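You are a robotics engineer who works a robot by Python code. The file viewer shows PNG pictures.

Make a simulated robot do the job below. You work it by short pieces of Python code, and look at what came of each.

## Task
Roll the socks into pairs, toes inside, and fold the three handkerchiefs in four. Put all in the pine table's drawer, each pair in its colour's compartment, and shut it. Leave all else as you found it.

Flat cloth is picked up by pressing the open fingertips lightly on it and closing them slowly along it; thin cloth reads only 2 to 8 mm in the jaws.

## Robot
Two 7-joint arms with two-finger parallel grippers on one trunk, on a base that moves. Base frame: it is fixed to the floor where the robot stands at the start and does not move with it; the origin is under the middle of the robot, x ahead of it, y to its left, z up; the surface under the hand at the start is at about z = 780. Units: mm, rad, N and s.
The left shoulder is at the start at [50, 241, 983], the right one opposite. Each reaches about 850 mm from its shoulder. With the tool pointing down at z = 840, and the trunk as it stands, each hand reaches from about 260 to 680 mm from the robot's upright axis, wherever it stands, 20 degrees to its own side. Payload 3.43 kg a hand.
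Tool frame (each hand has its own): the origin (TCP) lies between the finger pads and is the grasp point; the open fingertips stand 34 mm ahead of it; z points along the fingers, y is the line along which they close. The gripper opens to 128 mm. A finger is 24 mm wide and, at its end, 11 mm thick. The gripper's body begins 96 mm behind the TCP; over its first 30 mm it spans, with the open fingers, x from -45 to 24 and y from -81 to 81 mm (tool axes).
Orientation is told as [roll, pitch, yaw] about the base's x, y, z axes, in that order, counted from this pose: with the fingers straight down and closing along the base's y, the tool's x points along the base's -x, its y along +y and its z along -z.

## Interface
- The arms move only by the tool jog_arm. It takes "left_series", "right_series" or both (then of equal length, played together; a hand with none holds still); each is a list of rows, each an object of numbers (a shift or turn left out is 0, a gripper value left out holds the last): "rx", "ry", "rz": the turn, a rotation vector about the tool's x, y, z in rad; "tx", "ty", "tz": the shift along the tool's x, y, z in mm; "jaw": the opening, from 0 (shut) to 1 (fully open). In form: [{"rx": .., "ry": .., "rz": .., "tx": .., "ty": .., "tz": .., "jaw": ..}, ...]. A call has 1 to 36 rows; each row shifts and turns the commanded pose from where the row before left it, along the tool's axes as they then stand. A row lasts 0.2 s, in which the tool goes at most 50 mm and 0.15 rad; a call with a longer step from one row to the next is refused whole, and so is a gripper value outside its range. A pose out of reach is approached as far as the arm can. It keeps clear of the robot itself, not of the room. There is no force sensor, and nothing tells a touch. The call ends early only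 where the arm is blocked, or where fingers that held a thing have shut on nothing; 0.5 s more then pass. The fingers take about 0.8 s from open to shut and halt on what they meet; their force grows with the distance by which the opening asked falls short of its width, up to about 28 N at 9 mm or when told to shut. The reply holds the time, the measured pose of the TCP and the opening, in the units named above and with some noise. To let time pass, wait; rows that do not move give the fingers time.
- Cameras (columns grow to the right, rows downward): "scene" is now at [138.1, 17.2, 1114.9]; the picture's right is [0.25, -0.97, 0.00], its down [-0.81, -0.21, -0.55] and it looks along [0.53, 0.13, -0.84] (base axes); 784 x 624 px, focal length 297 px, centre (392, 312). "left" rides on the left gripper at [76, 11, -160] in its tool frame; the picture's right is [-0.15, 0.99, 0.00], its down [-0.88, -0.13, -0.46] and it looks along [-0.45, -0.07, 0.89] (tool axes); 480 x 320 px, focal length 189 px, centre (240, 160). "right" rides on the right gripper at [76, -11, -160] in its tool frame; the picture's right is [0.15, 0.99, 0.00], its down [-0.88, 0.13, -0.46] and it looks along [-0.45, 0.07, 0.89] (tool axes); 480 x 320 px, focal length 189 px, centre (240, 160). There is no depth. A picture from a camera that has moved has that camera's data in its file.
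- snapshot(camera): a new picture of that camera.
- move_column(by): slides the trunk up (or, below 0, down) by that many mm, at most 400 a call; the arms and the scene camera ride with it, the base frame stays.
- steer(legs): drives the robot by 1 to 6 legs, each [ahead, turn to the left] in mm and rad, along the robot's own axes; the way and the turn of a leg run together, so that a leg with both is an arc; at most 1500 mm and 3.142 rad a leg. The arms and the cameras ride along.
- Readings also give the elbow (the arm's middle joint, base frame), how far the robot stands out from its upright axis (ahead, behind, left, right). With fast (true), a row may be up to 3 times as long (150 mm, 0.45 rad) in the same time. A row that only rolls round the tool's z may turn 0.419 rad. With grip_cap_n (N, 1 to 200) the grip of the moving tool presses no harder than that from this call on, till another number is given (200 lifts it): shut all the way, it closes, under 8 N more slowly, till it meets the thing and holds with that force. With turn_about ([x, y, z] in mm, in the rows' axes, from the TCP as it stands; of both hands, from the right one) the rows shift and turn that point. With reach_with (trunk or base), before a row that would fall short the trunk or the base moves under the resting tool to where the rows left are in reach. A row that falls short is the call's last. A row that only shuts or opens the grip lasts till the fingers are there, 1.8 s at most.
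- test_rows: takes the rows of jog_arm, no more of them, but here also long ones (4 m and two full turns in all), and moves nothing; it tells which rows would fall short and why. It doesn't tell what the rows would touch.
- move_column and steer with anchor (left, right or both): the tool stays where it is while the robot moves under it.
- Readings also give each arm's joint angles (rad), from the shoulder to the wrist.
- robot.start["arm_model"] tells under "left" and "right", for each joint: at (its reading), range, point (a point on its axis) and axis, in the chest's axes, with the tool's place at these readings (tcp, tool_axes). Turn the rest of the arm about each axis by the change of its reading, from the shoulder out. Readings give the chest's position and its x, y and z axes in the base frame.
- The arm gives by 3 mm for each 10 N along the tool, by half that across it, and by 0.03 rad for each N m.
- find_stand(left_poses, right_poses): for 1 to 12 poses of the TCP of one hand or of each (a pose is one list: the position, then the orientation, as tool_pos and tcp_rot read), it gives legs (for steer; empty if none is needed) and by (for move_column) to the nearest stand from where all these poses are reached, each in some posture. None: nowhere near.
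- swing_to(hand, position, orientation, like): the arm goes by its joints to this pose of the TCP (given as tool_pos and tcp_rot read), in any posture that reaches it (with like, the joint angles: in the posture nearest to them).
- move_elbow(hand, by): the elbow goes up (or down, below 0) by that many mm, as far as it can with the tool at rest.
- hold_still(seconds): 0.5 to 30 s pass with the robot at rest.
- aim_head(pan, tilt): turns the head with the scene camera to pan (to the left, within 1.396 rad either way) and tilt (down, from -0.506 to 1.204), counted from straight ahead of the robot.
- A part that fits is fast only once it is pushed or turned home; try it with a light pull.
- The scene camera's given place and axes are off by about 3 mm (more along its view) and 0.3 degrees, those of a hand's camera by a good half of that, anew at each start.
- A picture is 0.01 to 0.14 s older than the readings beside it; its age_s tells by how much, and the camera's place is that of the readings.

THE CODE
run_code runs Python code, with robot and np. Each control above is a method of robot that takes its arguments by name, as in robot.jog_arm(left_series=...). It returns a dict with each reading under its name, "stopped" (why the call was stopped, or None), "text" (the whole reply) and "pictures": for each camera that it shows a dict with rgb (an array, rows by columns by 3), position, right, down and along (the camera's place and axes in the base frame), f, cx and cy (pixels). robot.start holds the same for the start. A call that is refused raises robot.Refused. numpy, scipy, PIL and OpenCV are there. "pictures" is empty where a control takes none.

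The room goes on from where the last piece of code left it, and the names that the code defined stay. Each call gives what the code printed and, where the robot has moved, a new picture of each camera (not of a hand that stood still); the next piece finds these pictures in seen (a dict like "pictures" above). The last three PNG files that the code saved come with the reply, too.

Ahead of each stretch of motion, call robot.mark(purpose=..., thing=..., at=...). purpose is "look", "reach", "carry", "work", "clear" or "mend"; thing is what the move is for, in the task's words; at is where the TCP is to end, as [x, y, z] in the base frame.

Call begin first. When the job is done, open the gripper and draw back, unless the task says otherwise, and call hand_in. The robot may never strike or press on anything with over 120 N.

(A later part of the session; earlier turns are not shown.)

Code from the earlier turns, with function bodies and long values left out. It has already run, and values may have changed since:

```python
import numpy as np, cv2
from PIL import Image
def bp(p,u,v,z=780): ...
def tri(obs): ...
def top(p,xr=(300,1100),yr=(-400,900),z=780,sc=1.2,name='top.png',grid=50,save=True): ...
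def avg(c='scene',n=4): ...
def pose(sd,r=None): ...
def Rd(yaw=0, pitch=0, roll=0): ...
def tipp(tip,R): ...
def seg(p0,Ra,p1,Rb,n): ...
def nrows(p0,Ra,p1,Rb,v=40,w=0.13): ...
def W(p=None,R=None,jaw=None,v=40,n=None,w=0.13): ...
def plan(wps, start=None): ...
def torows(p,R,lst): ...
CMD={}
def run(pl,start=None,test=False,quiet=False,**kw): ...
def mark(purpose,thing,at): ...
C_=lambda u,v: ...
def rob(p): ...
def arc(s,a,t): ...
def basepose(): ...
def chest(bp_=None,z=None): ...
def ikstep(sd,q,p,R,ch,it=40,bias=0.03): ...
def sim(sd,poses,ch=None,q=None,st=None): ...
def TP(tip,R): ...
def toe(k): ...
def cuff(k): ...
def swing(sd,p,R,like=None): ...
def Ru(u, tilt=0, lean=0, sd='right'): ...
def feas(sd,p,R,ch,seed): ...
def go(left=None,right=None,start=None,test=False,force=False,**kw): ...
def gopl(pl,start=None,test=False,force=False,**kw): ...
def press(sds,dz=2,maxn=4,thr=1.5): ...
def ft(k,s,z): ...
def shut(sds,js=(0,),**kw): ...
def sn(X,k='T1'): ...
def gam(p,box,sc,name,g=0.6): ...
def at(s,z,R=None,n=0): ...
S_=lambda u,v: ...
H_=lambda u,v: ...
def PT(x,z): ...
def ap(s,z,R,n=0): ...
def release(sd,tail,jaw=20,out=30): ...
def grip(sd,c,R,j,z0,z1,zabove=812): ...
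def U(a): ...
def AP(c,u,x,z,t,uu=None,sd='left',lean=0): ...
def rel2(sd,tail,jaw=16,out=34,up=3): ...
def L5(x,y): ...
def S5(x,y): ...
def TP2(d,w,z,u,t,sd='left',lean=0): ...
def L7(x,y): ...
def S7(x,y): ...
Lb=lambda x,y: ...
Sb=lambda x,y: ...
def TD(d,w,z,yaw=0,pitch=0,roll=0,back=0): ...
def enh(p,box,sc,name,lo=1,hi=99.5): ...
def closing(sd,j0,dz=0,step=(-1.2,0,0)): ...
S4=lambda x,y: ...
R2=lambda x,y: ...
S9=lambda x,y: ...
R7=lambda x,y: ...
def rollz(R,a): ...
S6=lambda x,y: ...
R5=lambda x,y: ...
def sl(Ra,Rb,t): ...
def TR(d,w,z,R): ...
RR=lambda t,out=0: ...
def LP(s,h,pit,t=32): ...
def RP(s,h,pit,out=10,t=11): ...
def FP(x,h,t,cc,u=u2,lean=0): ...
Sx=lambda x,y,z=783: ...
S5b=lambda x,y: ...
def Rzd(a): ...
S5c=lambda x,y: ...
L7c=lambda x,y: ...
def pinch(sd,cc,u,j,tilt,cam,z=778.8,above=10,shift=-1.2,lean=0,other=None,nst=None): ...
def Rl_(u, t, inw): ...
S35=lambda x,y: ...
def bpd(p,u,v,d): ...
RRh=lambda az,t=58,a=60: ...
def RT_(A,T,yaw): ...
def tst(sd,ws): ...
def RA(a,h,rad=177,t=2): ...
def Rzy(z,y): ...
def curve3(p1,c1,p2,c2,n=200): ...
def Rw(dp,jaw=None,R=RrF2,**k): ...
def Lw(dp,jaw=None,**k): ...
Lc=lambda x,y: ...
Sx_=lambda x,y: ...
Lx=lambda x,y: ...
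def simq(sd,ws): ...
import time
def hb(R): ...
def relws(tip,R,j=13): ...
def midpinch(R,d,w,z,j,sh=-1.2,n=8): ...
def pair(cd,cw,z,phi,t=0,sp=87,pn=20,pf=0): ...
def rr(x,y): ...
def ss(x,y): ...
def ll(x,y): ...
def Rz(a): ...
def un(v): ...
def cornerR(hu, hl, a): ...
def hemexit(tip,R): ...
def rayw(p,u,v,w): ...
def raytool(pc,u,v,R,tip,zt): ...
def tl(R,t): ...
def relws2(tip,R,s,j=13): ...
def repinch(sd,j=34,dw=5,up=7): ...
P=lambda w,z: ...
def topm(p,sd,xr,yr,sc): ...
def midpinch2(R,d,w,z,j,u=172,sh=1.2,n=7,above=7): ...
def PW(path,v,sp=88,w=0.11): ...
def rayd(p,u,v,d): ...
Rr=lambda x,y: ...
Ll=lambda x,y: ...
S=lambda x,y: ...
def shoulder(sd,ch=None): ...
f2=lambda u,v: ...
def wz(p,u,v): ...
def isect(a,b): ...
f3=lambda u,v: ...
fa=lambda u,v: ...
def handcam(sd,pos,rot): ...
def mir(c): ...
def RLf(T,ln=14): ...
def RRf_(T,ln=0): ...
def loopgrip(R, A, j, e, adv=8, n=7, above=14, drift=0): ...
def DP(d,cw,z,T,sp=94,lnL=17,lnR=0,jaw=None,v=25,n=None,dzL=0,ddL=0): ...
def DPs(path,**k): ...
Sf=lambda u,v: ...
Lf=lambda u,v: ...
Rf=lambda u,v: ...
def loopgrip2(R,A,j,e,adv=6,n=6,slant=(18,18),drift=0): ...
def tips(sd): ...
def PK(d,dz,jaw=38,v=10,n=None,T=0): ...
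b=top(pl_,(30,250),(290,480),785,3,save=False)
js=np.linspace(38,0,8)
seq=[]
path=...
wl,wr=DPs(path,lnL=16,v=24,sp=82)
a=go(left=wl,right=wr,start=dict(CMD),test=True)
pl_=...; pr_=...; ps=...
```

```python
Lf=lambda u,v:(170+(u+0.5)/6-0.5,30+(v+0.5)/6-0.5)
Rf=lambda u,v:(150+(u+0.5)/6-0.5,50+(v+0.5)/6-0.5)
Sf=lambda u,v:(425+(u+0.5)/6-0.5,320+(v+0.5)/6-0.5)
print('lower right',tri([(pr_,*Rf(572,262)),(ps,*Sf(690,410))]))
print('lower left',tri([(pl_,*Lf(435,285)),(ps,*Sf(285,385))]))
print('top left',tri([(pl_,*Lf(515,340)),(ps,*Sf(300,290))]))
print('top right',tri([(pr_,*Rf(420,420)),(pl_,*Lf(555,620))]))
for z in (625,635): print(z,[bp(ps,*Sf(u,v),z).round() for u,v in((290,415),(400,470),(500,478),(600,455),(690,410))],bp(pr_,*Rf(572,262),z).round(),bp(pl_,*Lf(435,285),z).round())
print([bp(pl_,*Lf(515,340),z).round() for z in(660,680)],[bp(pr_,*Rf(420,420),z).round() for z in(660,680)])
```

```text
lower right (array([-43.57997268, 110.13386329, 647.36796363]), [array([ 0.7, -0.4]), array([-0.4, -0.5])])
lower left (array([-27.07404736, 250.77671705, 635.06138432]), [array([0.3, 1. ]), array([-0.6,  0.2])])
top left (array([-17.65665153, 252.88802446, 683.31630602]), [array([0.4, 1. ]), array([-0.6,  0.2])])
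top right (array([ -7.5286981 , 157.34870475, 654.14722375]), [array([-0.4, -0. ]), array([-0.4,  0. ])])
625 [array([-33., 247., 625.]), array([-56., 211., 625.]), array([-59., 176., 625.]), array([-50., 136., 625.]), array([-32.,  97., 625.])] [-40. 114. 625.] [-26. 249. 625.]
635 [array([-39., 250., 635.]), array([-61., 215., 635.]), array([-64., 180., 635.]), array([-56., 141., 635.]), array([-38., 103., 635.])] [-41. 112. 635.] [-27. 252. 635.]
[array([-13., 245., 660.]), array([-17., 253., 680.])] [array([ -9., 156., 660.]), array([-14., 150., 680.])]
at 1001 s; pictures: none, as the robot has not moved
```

```python
lay=[(-42,197,730,10),(-42,198,712,10),(-70,198,702,9,dict(ddL=3)),(-94,198,681,7,dict(ddL=8)),(-112,198,657,5,dict(ddL=12))]
wl,wr=DPs(lay,lnL=15,v=14,dzL=1,sp=82)
r=go(left=wl,right=wr,start=dict(CMD)); time.sleep(0.3)
pl_=avg('left',6); pr_=avg('right',6); ps=avg('scene',4)
gam(pl_,(190,60,340,200),7,'l.png',0.8); gam(pr_,(140,60,290,200),7,'r.png',0.7); gam(ps,(445,370,565,470),9,'a.png',0.7)
```

```text
14 rows: every row is in reach
left err [-1.2 -0.3 -0.3] 0.006
right err [ 0.9  0.5 -0.1] 0.008
t 1004.1 stopped: None
  left T [-104.1  247.5  690.4] rot [0.094, -0.264, -1.848] open 3.6 q [ 1.44 -0.22 -1.96  1.2   1.51 -0.91 -0.09] elb [-177.  582. 1030.]
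  right T [-114.1  157.5  690.8] rot [-0.093, -0.005, 1.312] open 3.7 q [ 1.06  1.04 -1.46  1.97  1.13 -1.31 -0.61] elb [-322.  -70.  993.]
  base T [-524.6  427.1] hd -0.007 chest [-522.5  429.9 1076.7]
at 1004 s; pictures: scene, right, left, l.png, r.png, a.png
```

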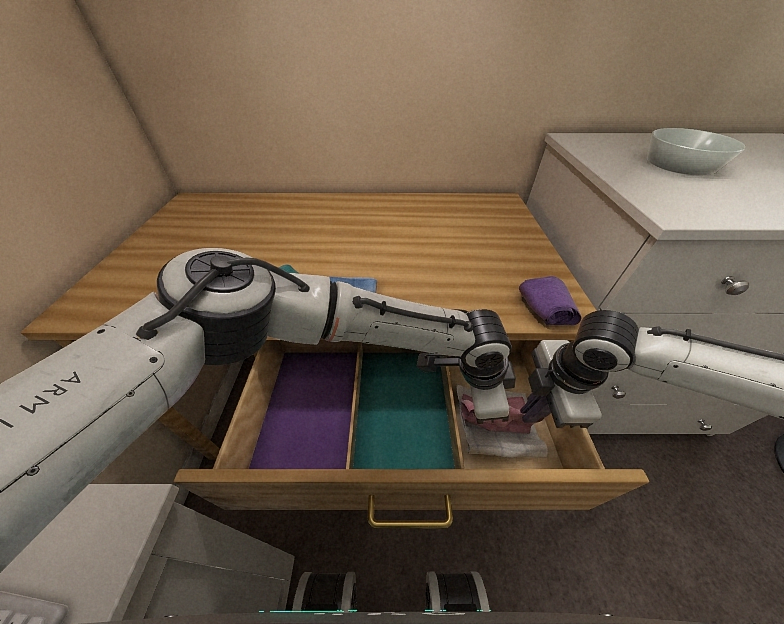

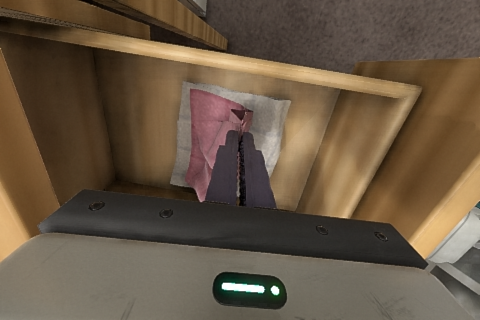

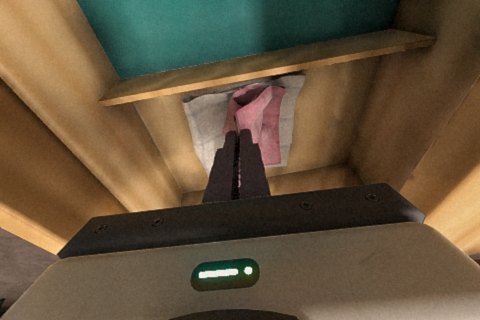

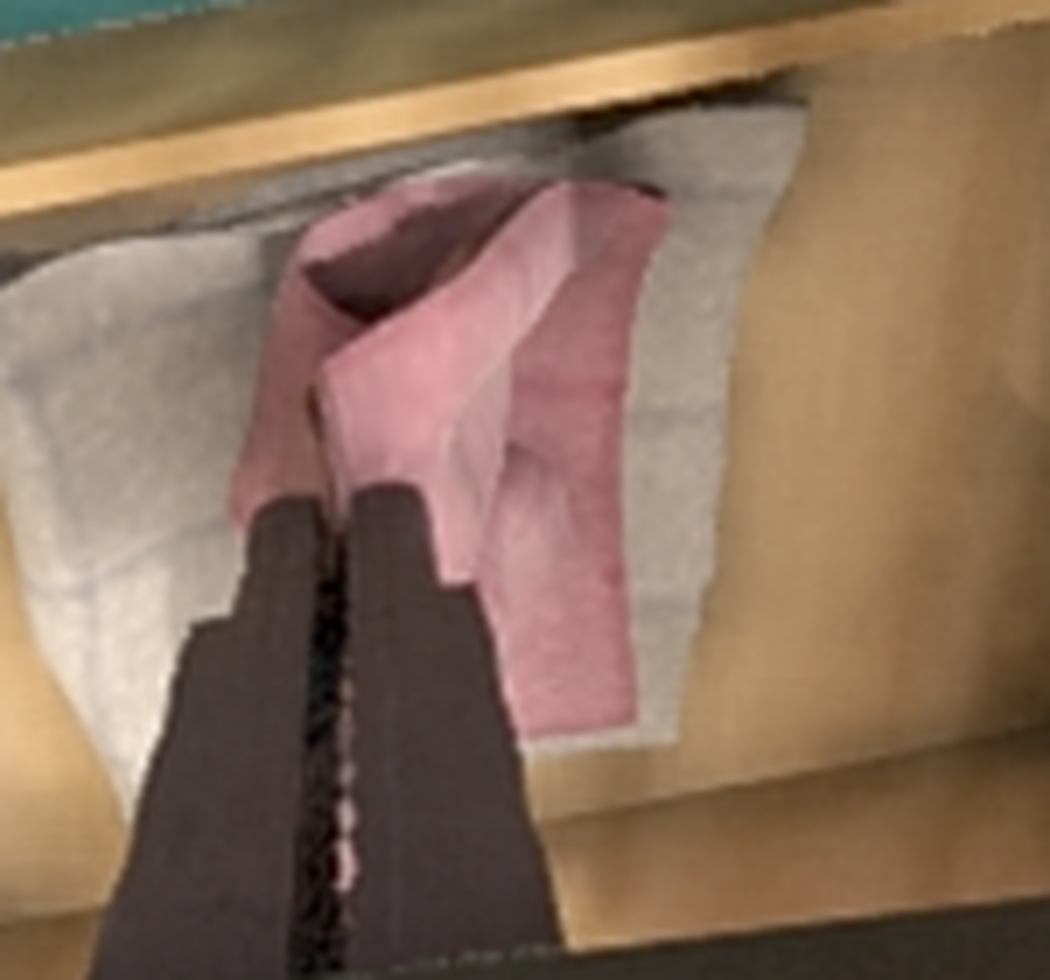

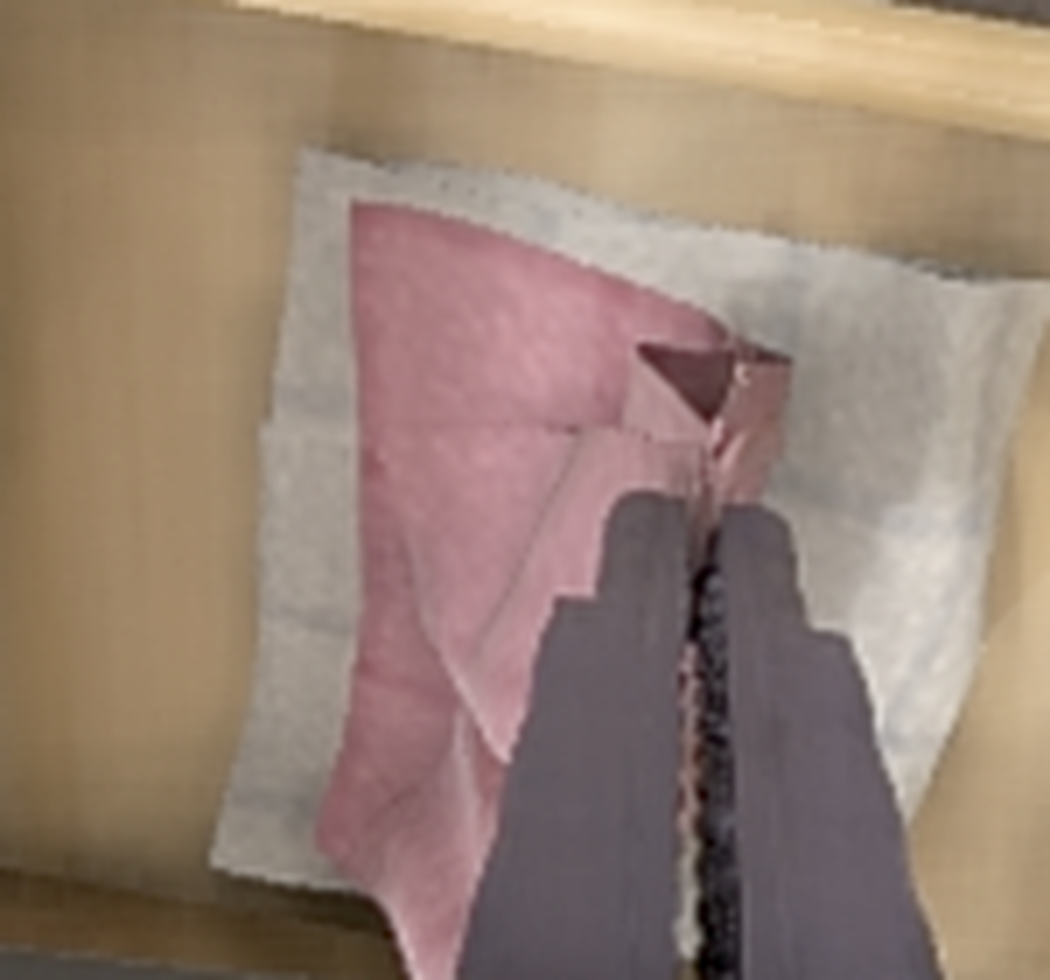

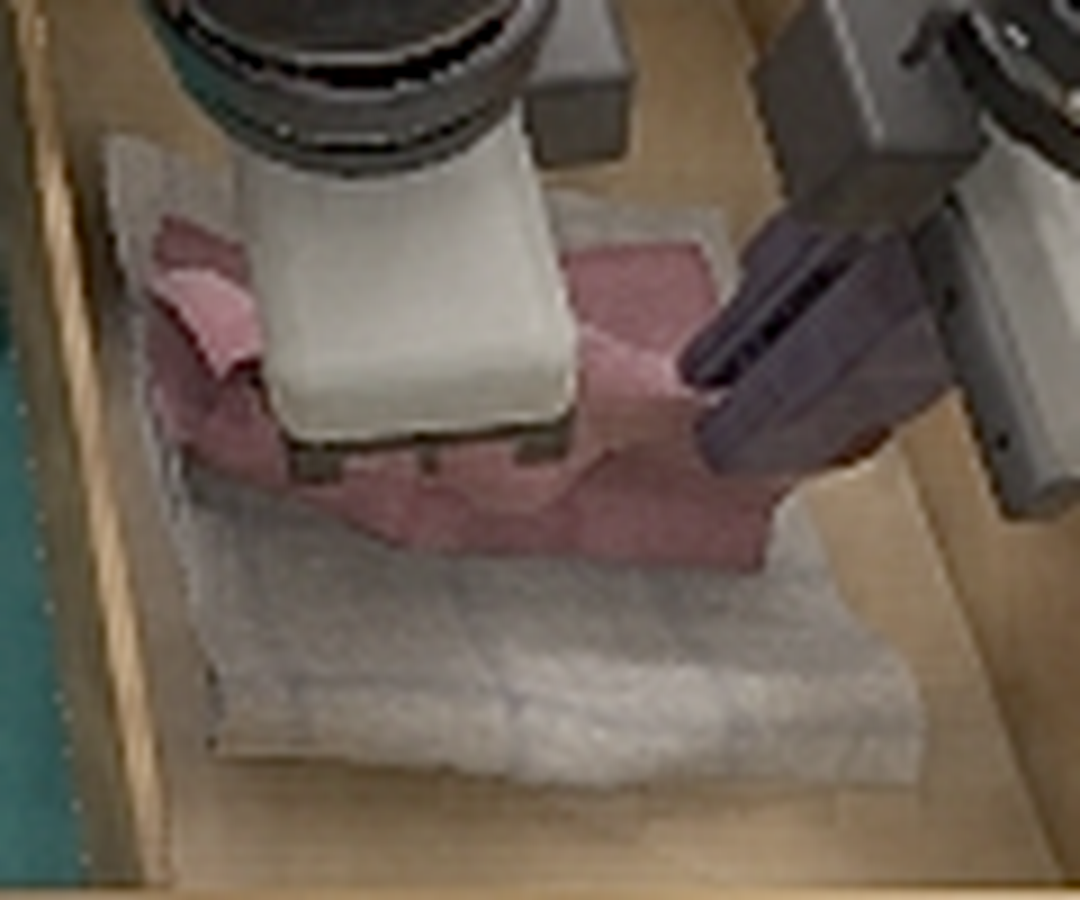

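```python
pl_=avg('left',12); pr_=avg('right',12)
Lf=lambda u,v:(190+(u+0.5)/7-0.5,60+(v+0.5)/7-0.5)
Rf=lambda u,v:(140+(u+0.5)/7-0.5,60+(v+0.5)/7-0.5)
Sf=lambda u,v:(445+(u+0.5)/9-0.5,370+(v+0.5)/9-0.5)
print('lower right',tri([(pr_,*Rf(352,203)),(pl_,*Lf(635,720))]))
print('lower left',tri([(pr_,*Rf(320,845)),(pl_,*Lf(668,200))]))
print('top left corner',tri([(pl_,*Lf(572,190)),(ps,*Sf(155,275))]))
print('top mid',tri([(pl_,*Lf(512,440)),(pr_,*Rf(505,765))]))
print('top right',bp(pr_,*Rf(375,430),590).round())
enh(pl_,(225,75,300,170),12,'l.png'); enh(pr_,(175,80,260,210),8,'r.png')
```

```text
lower right (array([-31.14150991, 122.54657923, 583.74388657]), [array([0.9, 0.1]), array([0.7, 0. ])])
lower left (array([-31.06059572, 264.18175109, 598.35288865]), [array([0.2, 0. ]), array([ 0.3, -0. ])])
top left corner (array([-50.27538121, 271.91826272, 607.17338095]), [array([0.5, 0.7]), array([-0.4,  0.3])])
top mid (array([-69.21217255, 228.32376315, 608.54476602]), [array([-3.8,  0.3]), array([-3.4, -0.3])])
top right [-38. 165. 590.]
at 1004 s; pictures: l.png, r.png
```

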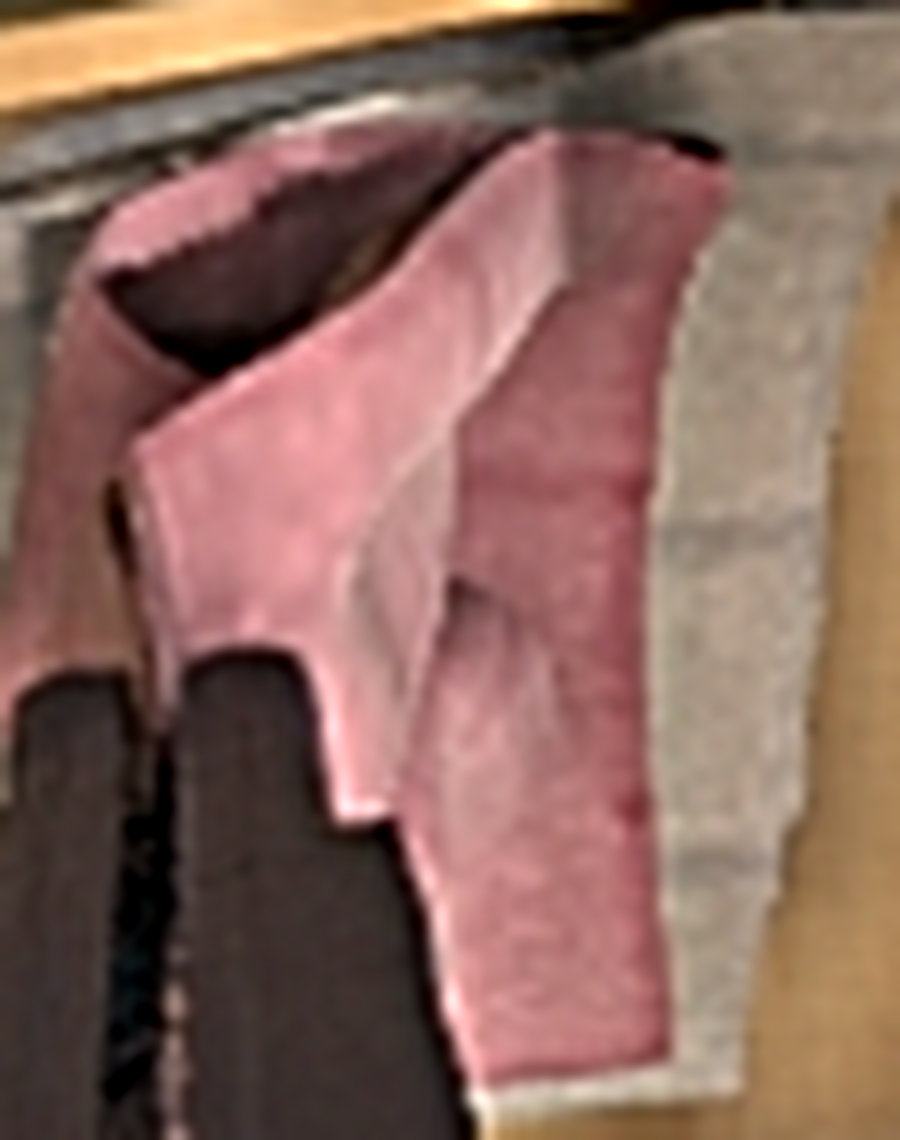

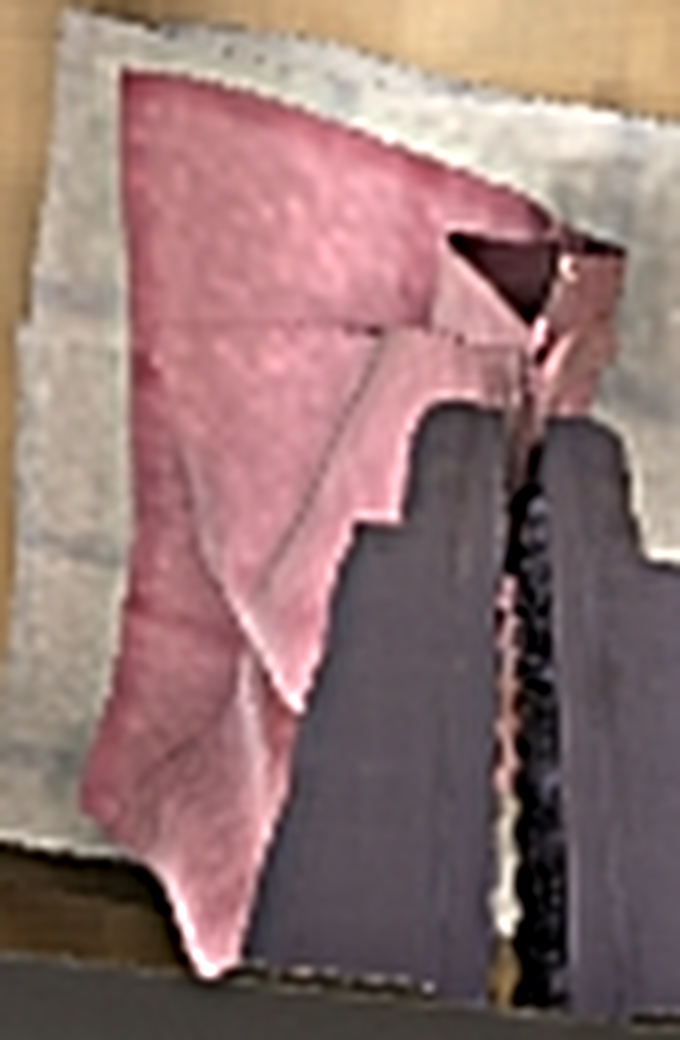

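```python
lay=[(-94,197,678,7,dict(ddL=8)),(-72,195,694,9,dict(ddL=5)),(-58,193,692,11,dict(ddL=5)),(-66,192,674,11,dict(ddL=7)),(-88,192,654,9,dict(ddL=10)),(-110,192,634,7,dict(ddL=13)),(-128,192,620,5,dict(ddL=15))]
wl,wr=DPs(lay,lnL=15,v=13,dzL=1,sp=82)
mark('mend','pink handkerchief',wr[-1]['p'])
r=go(left=wl,right=wr,start=dict(CMD)); time.sleep(0.3)
pl_=avg('left',8); pr_=avg('right',8); ps=avg('scene',4)
enh(pl_,(200,60,330,200),7,'l.png'); enh(pr_,(150,70,290,210),7,'r.png'); gam(ps,(445,370,565,470),9,'a.png',0.7)
```

```text
18 rows: every row is in reach
left err [-1.5 -0.9 -0.4] 0.005
right err [0.8 1.1 0.4] 0.004
t 1008.2 stopped: None
  left T [-117.3  240.9  653.3] rot [0.087, -0.264, -1.85] open 3.6 q [ 1.35 -0.26 -2.    1.14  1.46 -0.87 -0.08] elb [-186.  572. 1005.]
  right T [-130.1  152.1  654.3] rot [-0.089, 0.002, 1.311] open 3.7 q [ 0.96  1.04 -1.47  1.96  1.04 -1.24 -0.59] elb [-332.  -70.  980.]
  base T [-524.6  427.1] hd -0.007 chest [-522.5  429.9 1076.4]
at 1008 s; pictures: scene, right, left, l.png, r.png, a.png
```

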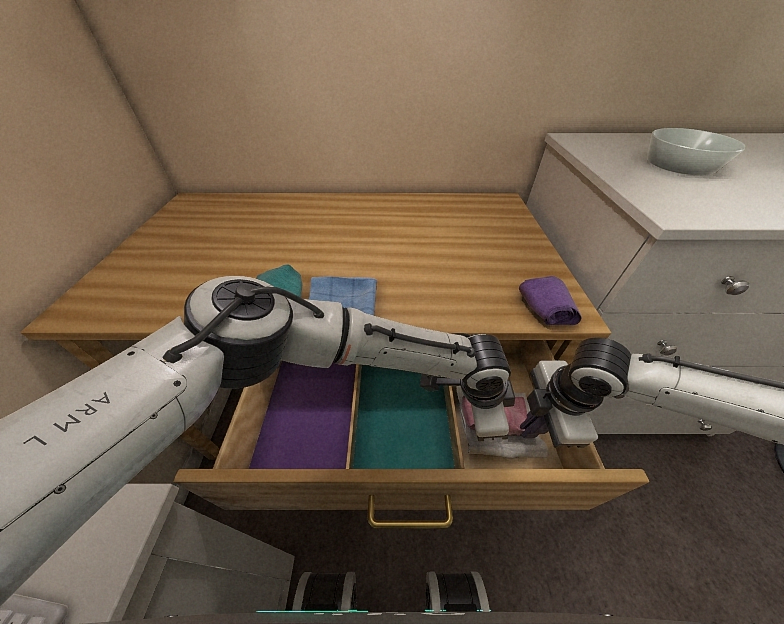

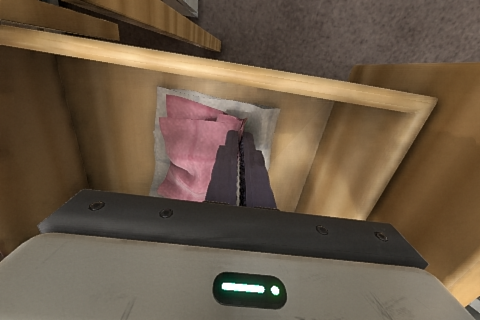

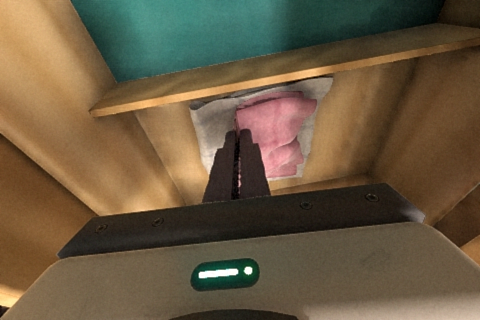

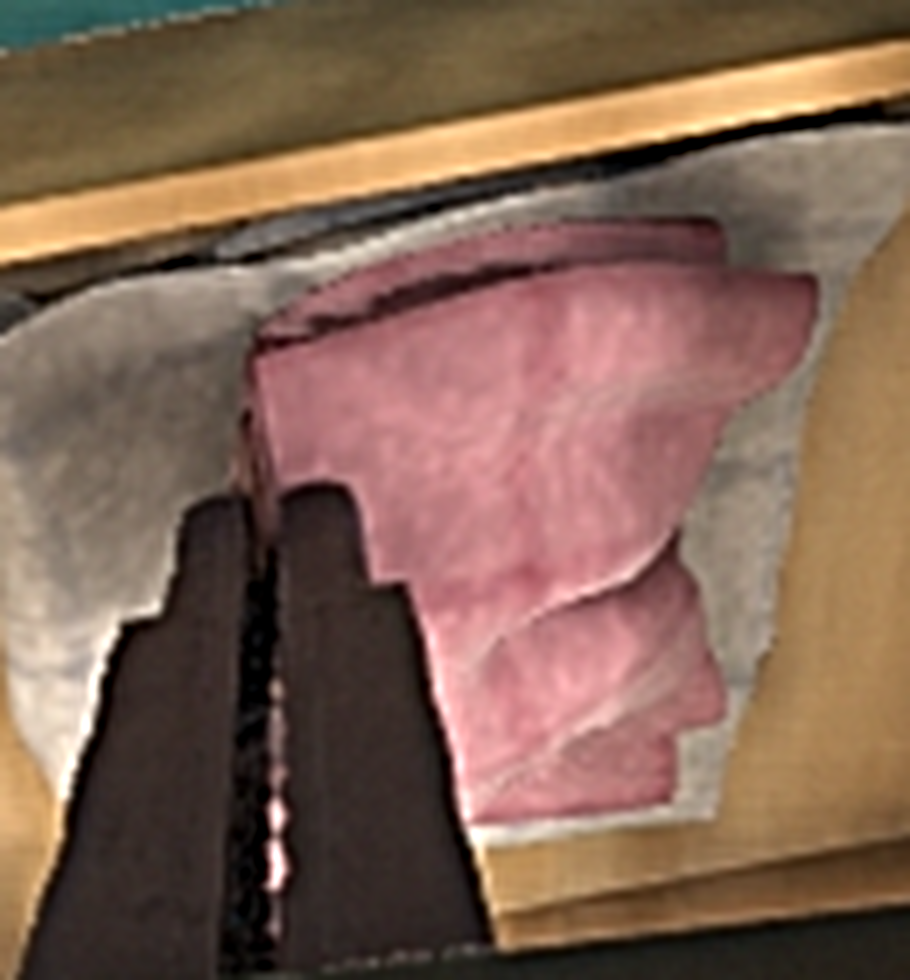

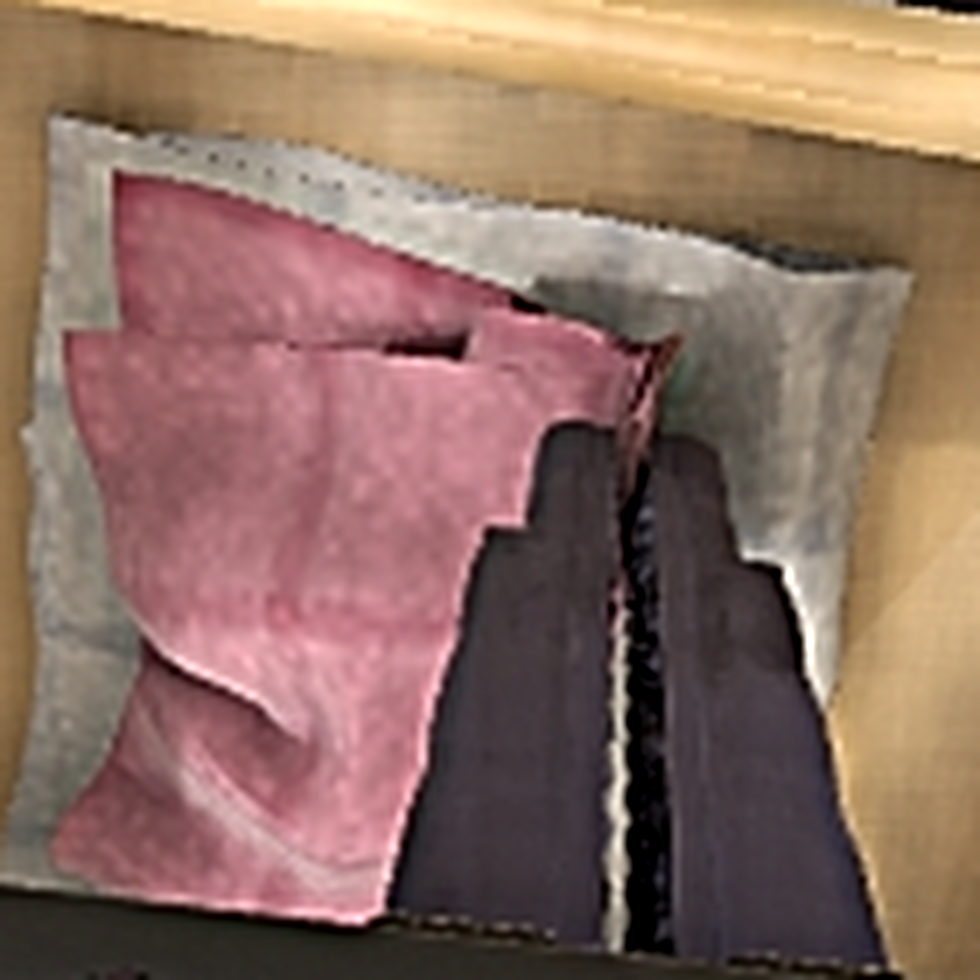

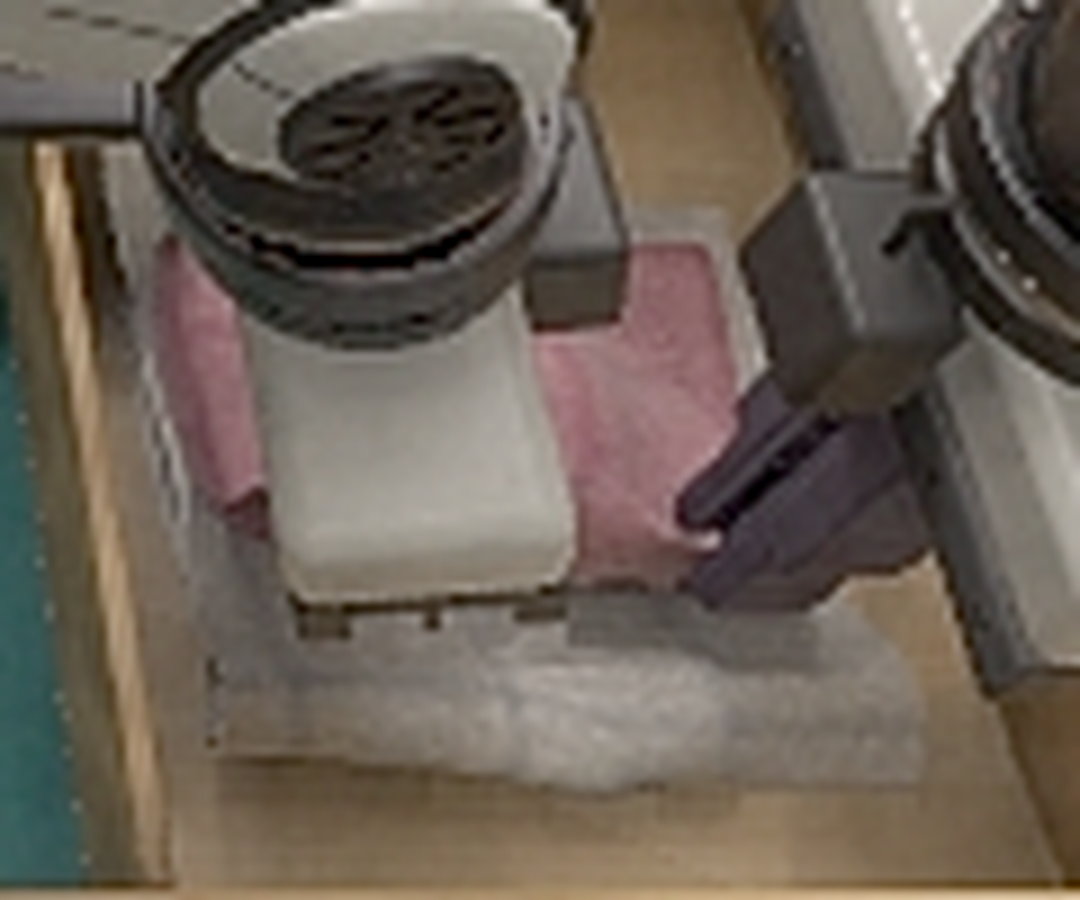

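```python
rel=[(-134,191,617,3,dict(ddL=9,v=7)),(-139,190,616,1,dict(ddL=4,v=7)),(-141,190,616,0,dict(jaw=14,n=1,ddL=4)),(-146,190,616,-3,dict(jaw=24,n=1,ddL=3)),(-155,190,616,-6,dict(jaw=32,n=1,ddL=2)),(-165,190,617,-10,dict(jaw=36,n=1,ddL=1)),(-174,190,620,-13,dict(jaw=36,n=1)),(-177,190,638,-13,dict(jaw=38,n=1)),(-165,196,700,-6,dict(jaw=44,v=35))]
wl,wr=DPs(rel,lnL=15,v=14,dzL=2,sp=82)
mark('clear','pink handkerchief',wr[-1]['p'])
r=go(left=wl,right=wr,start=dict(CMD))
pl_=avg('left',8); pr_=avg('right',8)
a=top(pr_,(-220,20),(60,320),597,2.6,save=False); b=top(pl_,(-220,20),(60,320),597,2.6,save=False)
Image.fromarray(np.hstack([a,b])).save('t.png'); enh(pl_,(200,50,360,190),7,'l.png'); enh(pr_,(130,65,280,205),7,'r.png')
```

```text
13 rows: every row is in reach
left err [-0.8 -0.6  0.2] 0.006
right err [0.2 0.5 0.8] 0.004
t 1011.4 stopped: None
  left T [-162.4  245.2  734.9] rot [-0.112, -0.257, -1.794] open 44.0 q [ 1.5  -0.19 -1.85  1.32  1.7  -1.04 -0.08] elb [-172.  593. 1044.]
  right T [-161.2  155.5  734.6] rot [0.101, 0.002, 1.313] open 43.5 q [ 1.14  1.08 -1.42  2.04  1.37 -1.52 -0.62] elb [-325.  -77. 1008.]
  base T [-524.7  427.1] hd -0.007 chest [-522.4  429.7 1072.5]
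at 1011 s; pictures: scene, right, left, t.png, l.png, r.png
```

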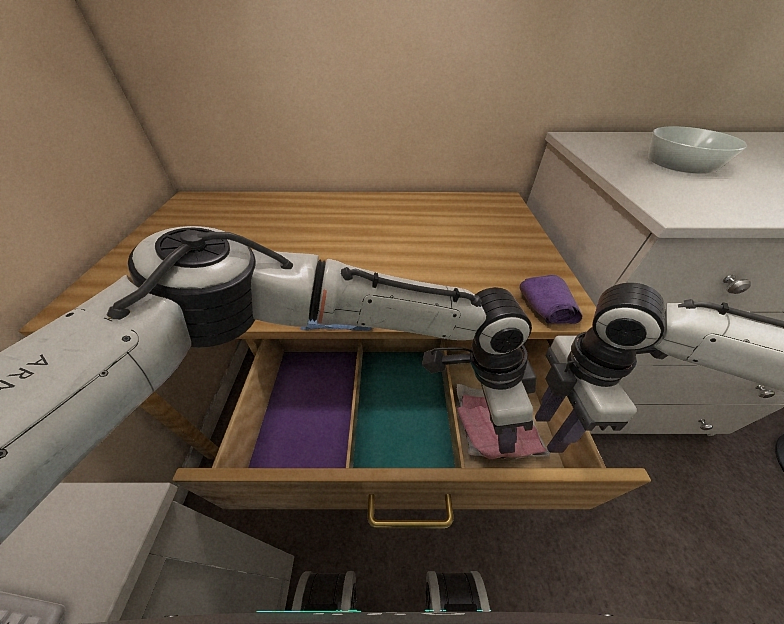

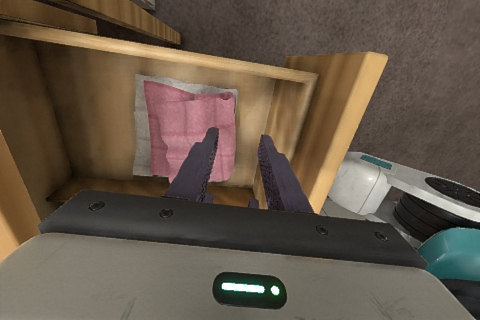

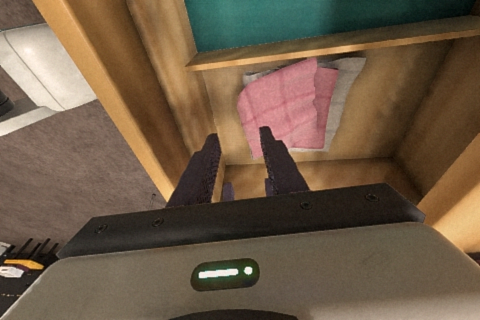

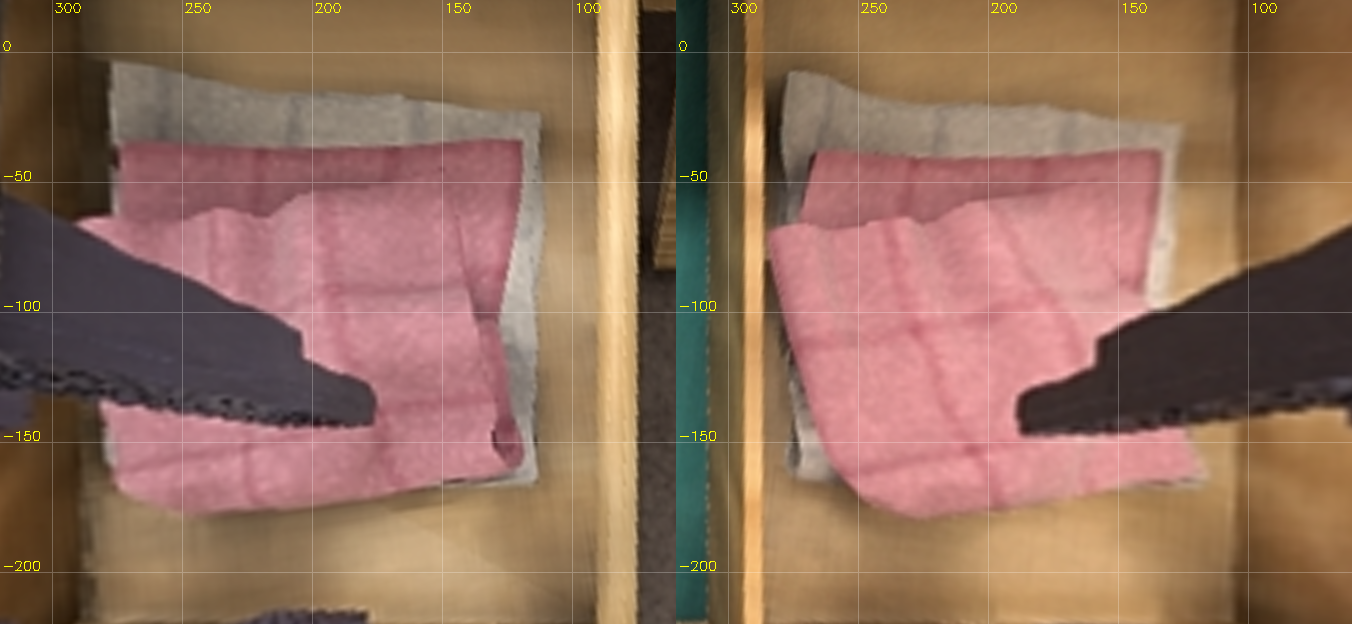

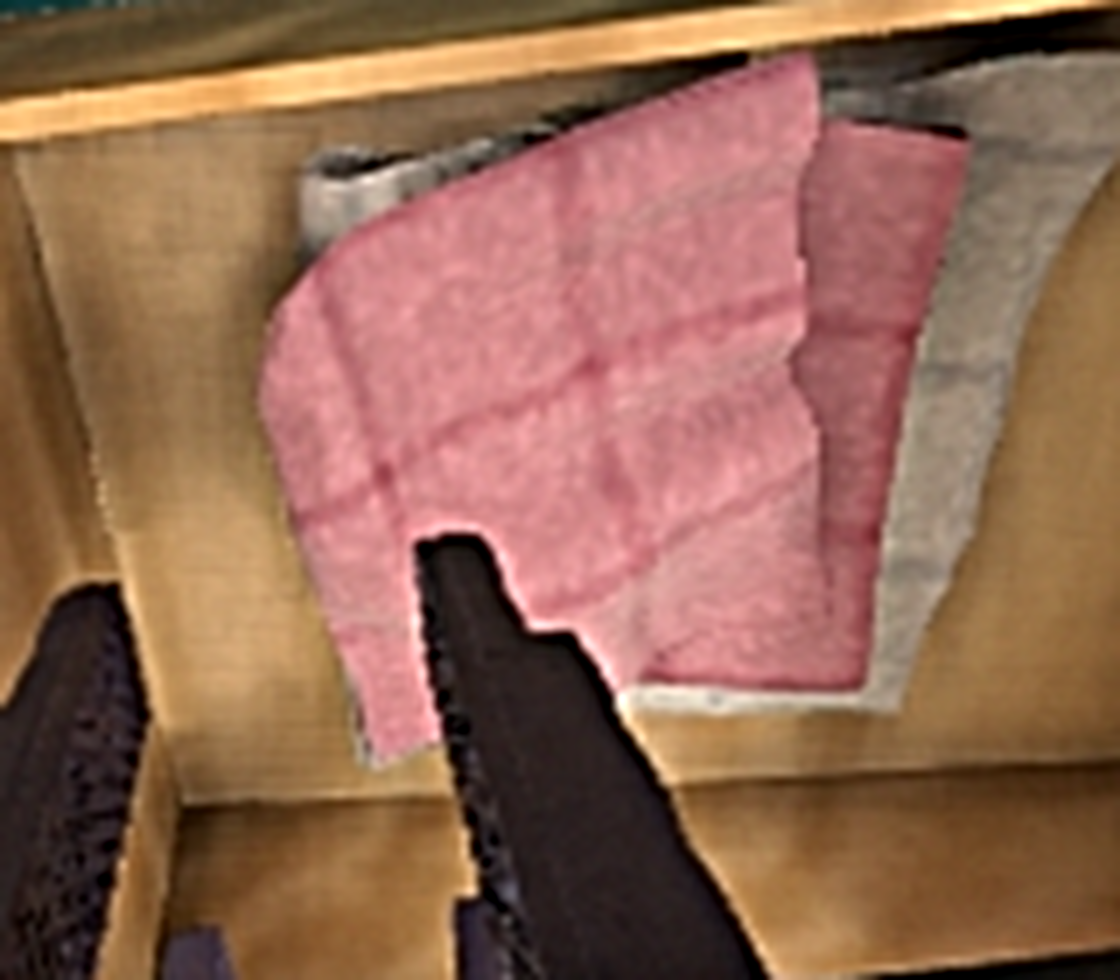

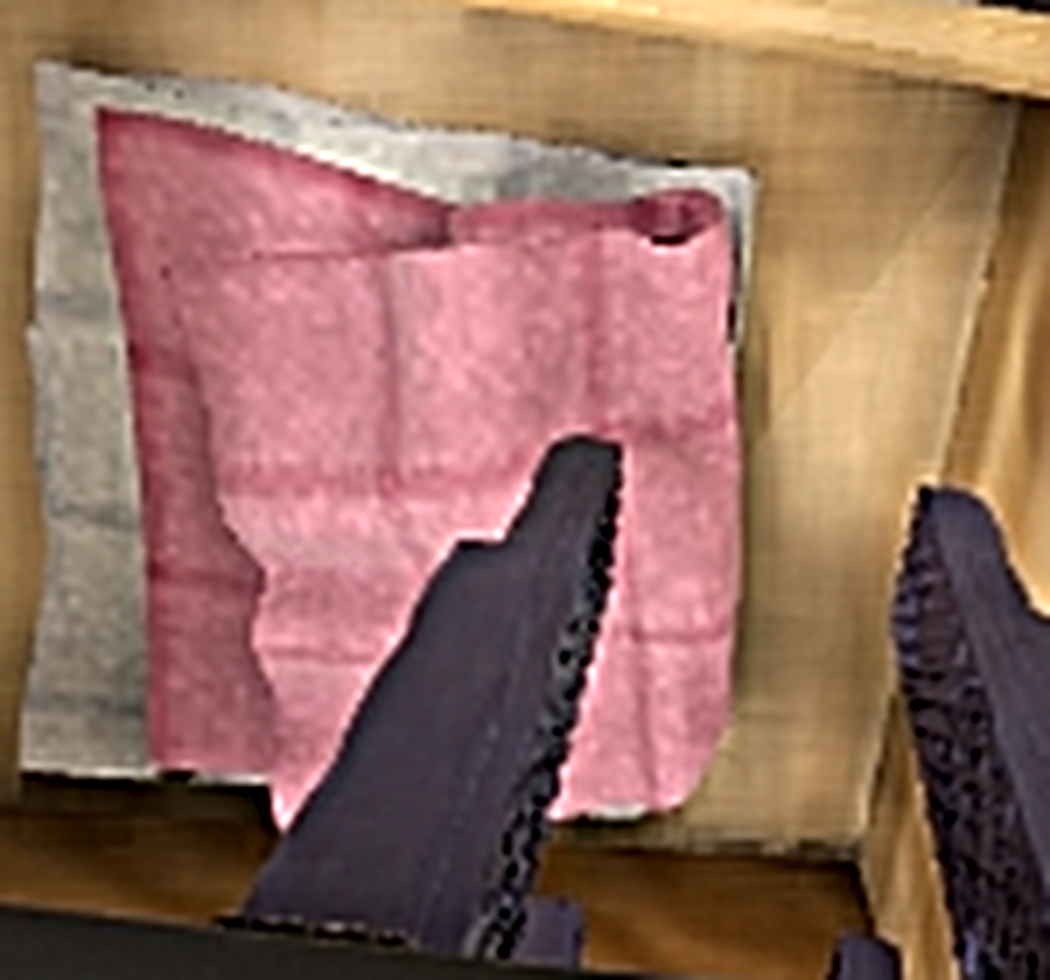

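```python
ps=avg('scene',8); gam(ps,(450,380,550,470),11,'a.png',0.6)
Lf=lambda u,v:(200+(u+0.5)/7-0.5,50+(v+0.5)/7-0.5)
Rf=lambda u,v:(130+(u+0.5)/7-0.5,65+(v+0.5)/7-0.5)
for nm,a,b in (('top left corner',(812,57),(280,828)),('l2 end',(803,298),(255,652)),('l1 end',(815,462),(222,490)),('x l2 98',(385,475),(635,632)),('x l1 49',(640,560),(390,480)),('lower left',(968,140),(152,765)),('lower right',(862,688),(98,110)),('nose right',(375,762),(722,225)),('nose l2',(297,522),(730,635))):
    X,e=tri([(pl_,*Lf(*a)),(pr_,*Rf(*b))]); print(nm,X.round(1),e)
print([bp(pl_,*Lf(565,160),z).round() for z in(600,610)],[bp(pl_,*Lf(590,368),z).round() for z in(595,605)])
print('divider',bp(pl_,*Lf(700,50),648).round(1),bp(pl_,*Lf(700,25),648).round(1))
```

```text
top left corner [-68.4 285.5 603.2] [array([ 1.3, -0.1]), array([ 0.9, -0.1])]
l2 end [-62.7 238.4 597.3] [array([ 1.4, -0. ]), array([ 1.2, -0.1])]
l1 end [-55.3 198.6 594.6] [array([0.9, 0. ]), array([ 0.9, -0. ])]
x l2 98 [-151.   216.   614.4] [array([ 0.4, -0. ]), array([0.4, 0. ])]
x l1 49 [-95.  186.3 609.9] [array([ 0.9, -0. ]), array([1., 0.])]
lower left [-39.  268.4 604.1] [array([ 1.5, -0.1]), array([ 1.1, -0.1])]
lower right [-30.8 121.7 582.5] [array([0.9, 0.1]), array([1.2, 0.1])]
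nose right [-160.9  124.3  604. ] [array([ 0.7, -0.1]), array([0.9, 0.1])]
nose l2 [-171.2  210.9  622.1] [array([-0.2,  0. ]), array([-0.2, -0. ])]
[array([-113.,  272.,  600.]), array([-114.,  275.,  610.])] [array([-107.,  227.,  595.]), array([-108.,  232.,  605.])]
divider [-97.4 301.1 648. ] [-97.6 304.4 648. ]
at 1011 s; pictures: a.png
```

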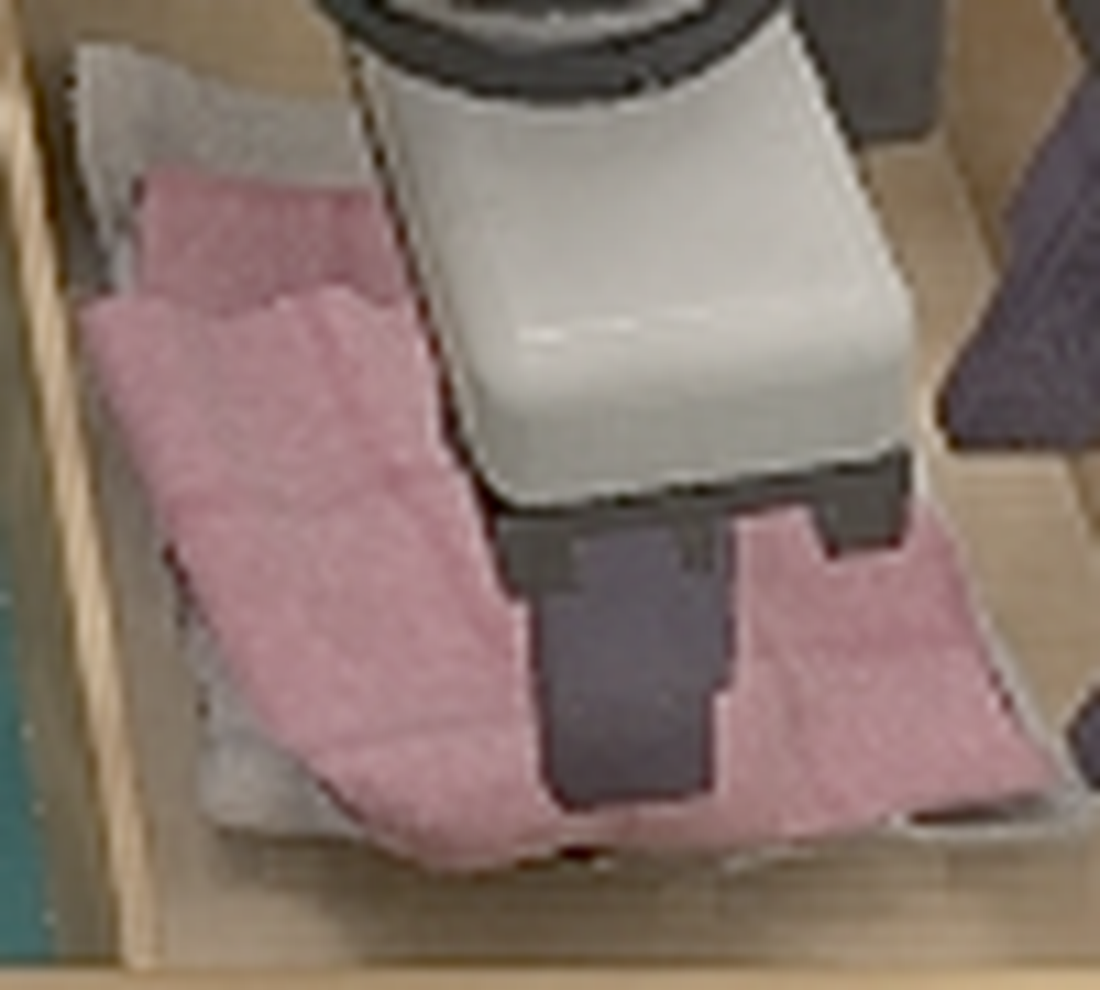

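```python
Rn=RLf(12,14)
wl=[W(*TR(-112,260,650,sl(CMD['left'][1],Rn,0.8)),jaw=0,v=22),W(*TR(-100,264,622,Rn),jaw=0,v=14),W(*TR(-98,264,608,Rn),jaw=0,v=7),W(*TR(-70,249,608.5,Rn),jaw=0,v=6),W(*TR(-70,249,630,Rn),jaw=0,v=10),W(*TR(-85,252,700,RLf(8,14)),jaw=30,v=35)]
mark('mend','pink handkerchief',wl[3]['p'])
r=go(left=wl,start=dict(CMD))
pl_=avg('left',8); pr_=avg('right',8); ps=avg('scene',6)
a=top(pr_,(-220,20),(60,320),600,2.6,save=False); b=top(pl_,(-220,20),(60,320),600,2.6,save=False)
Image.fromarray(np.hstack([a,b])).save('t.png'); enh(pl_,(150,50,310,190),7,'l.png'); gam(ps,(450,380,550,470),11,'a.png',0.6)
```

```text
22 rows: every row is in reach
left err [-0.1  0.  -0.1] 0.004
t 1016.3 stopped: None
  left T [-89.7 260.3 732.6] rot [0.141, -0.244, -1.859] open 29.9 q [ 1.52 -0.16 -1.89  1.3   1.47 -1.   -0.06] elb [-169.  600. 1050.]
  right T [-161.2  155.6  734.2] rot [0.103, 0.002, 1.313] open 43.5 q [ 1.14  1.08 -1.42  2.04  1.37 -1.52 -0.62] elb [-324.  -76. 1008.]
  base T [-524.6  427.1] hd -0.007 chest [-522.5  429.9 1072.9]
at 1016 s; pictures: scene, left, t.png, l.png, a.png
```

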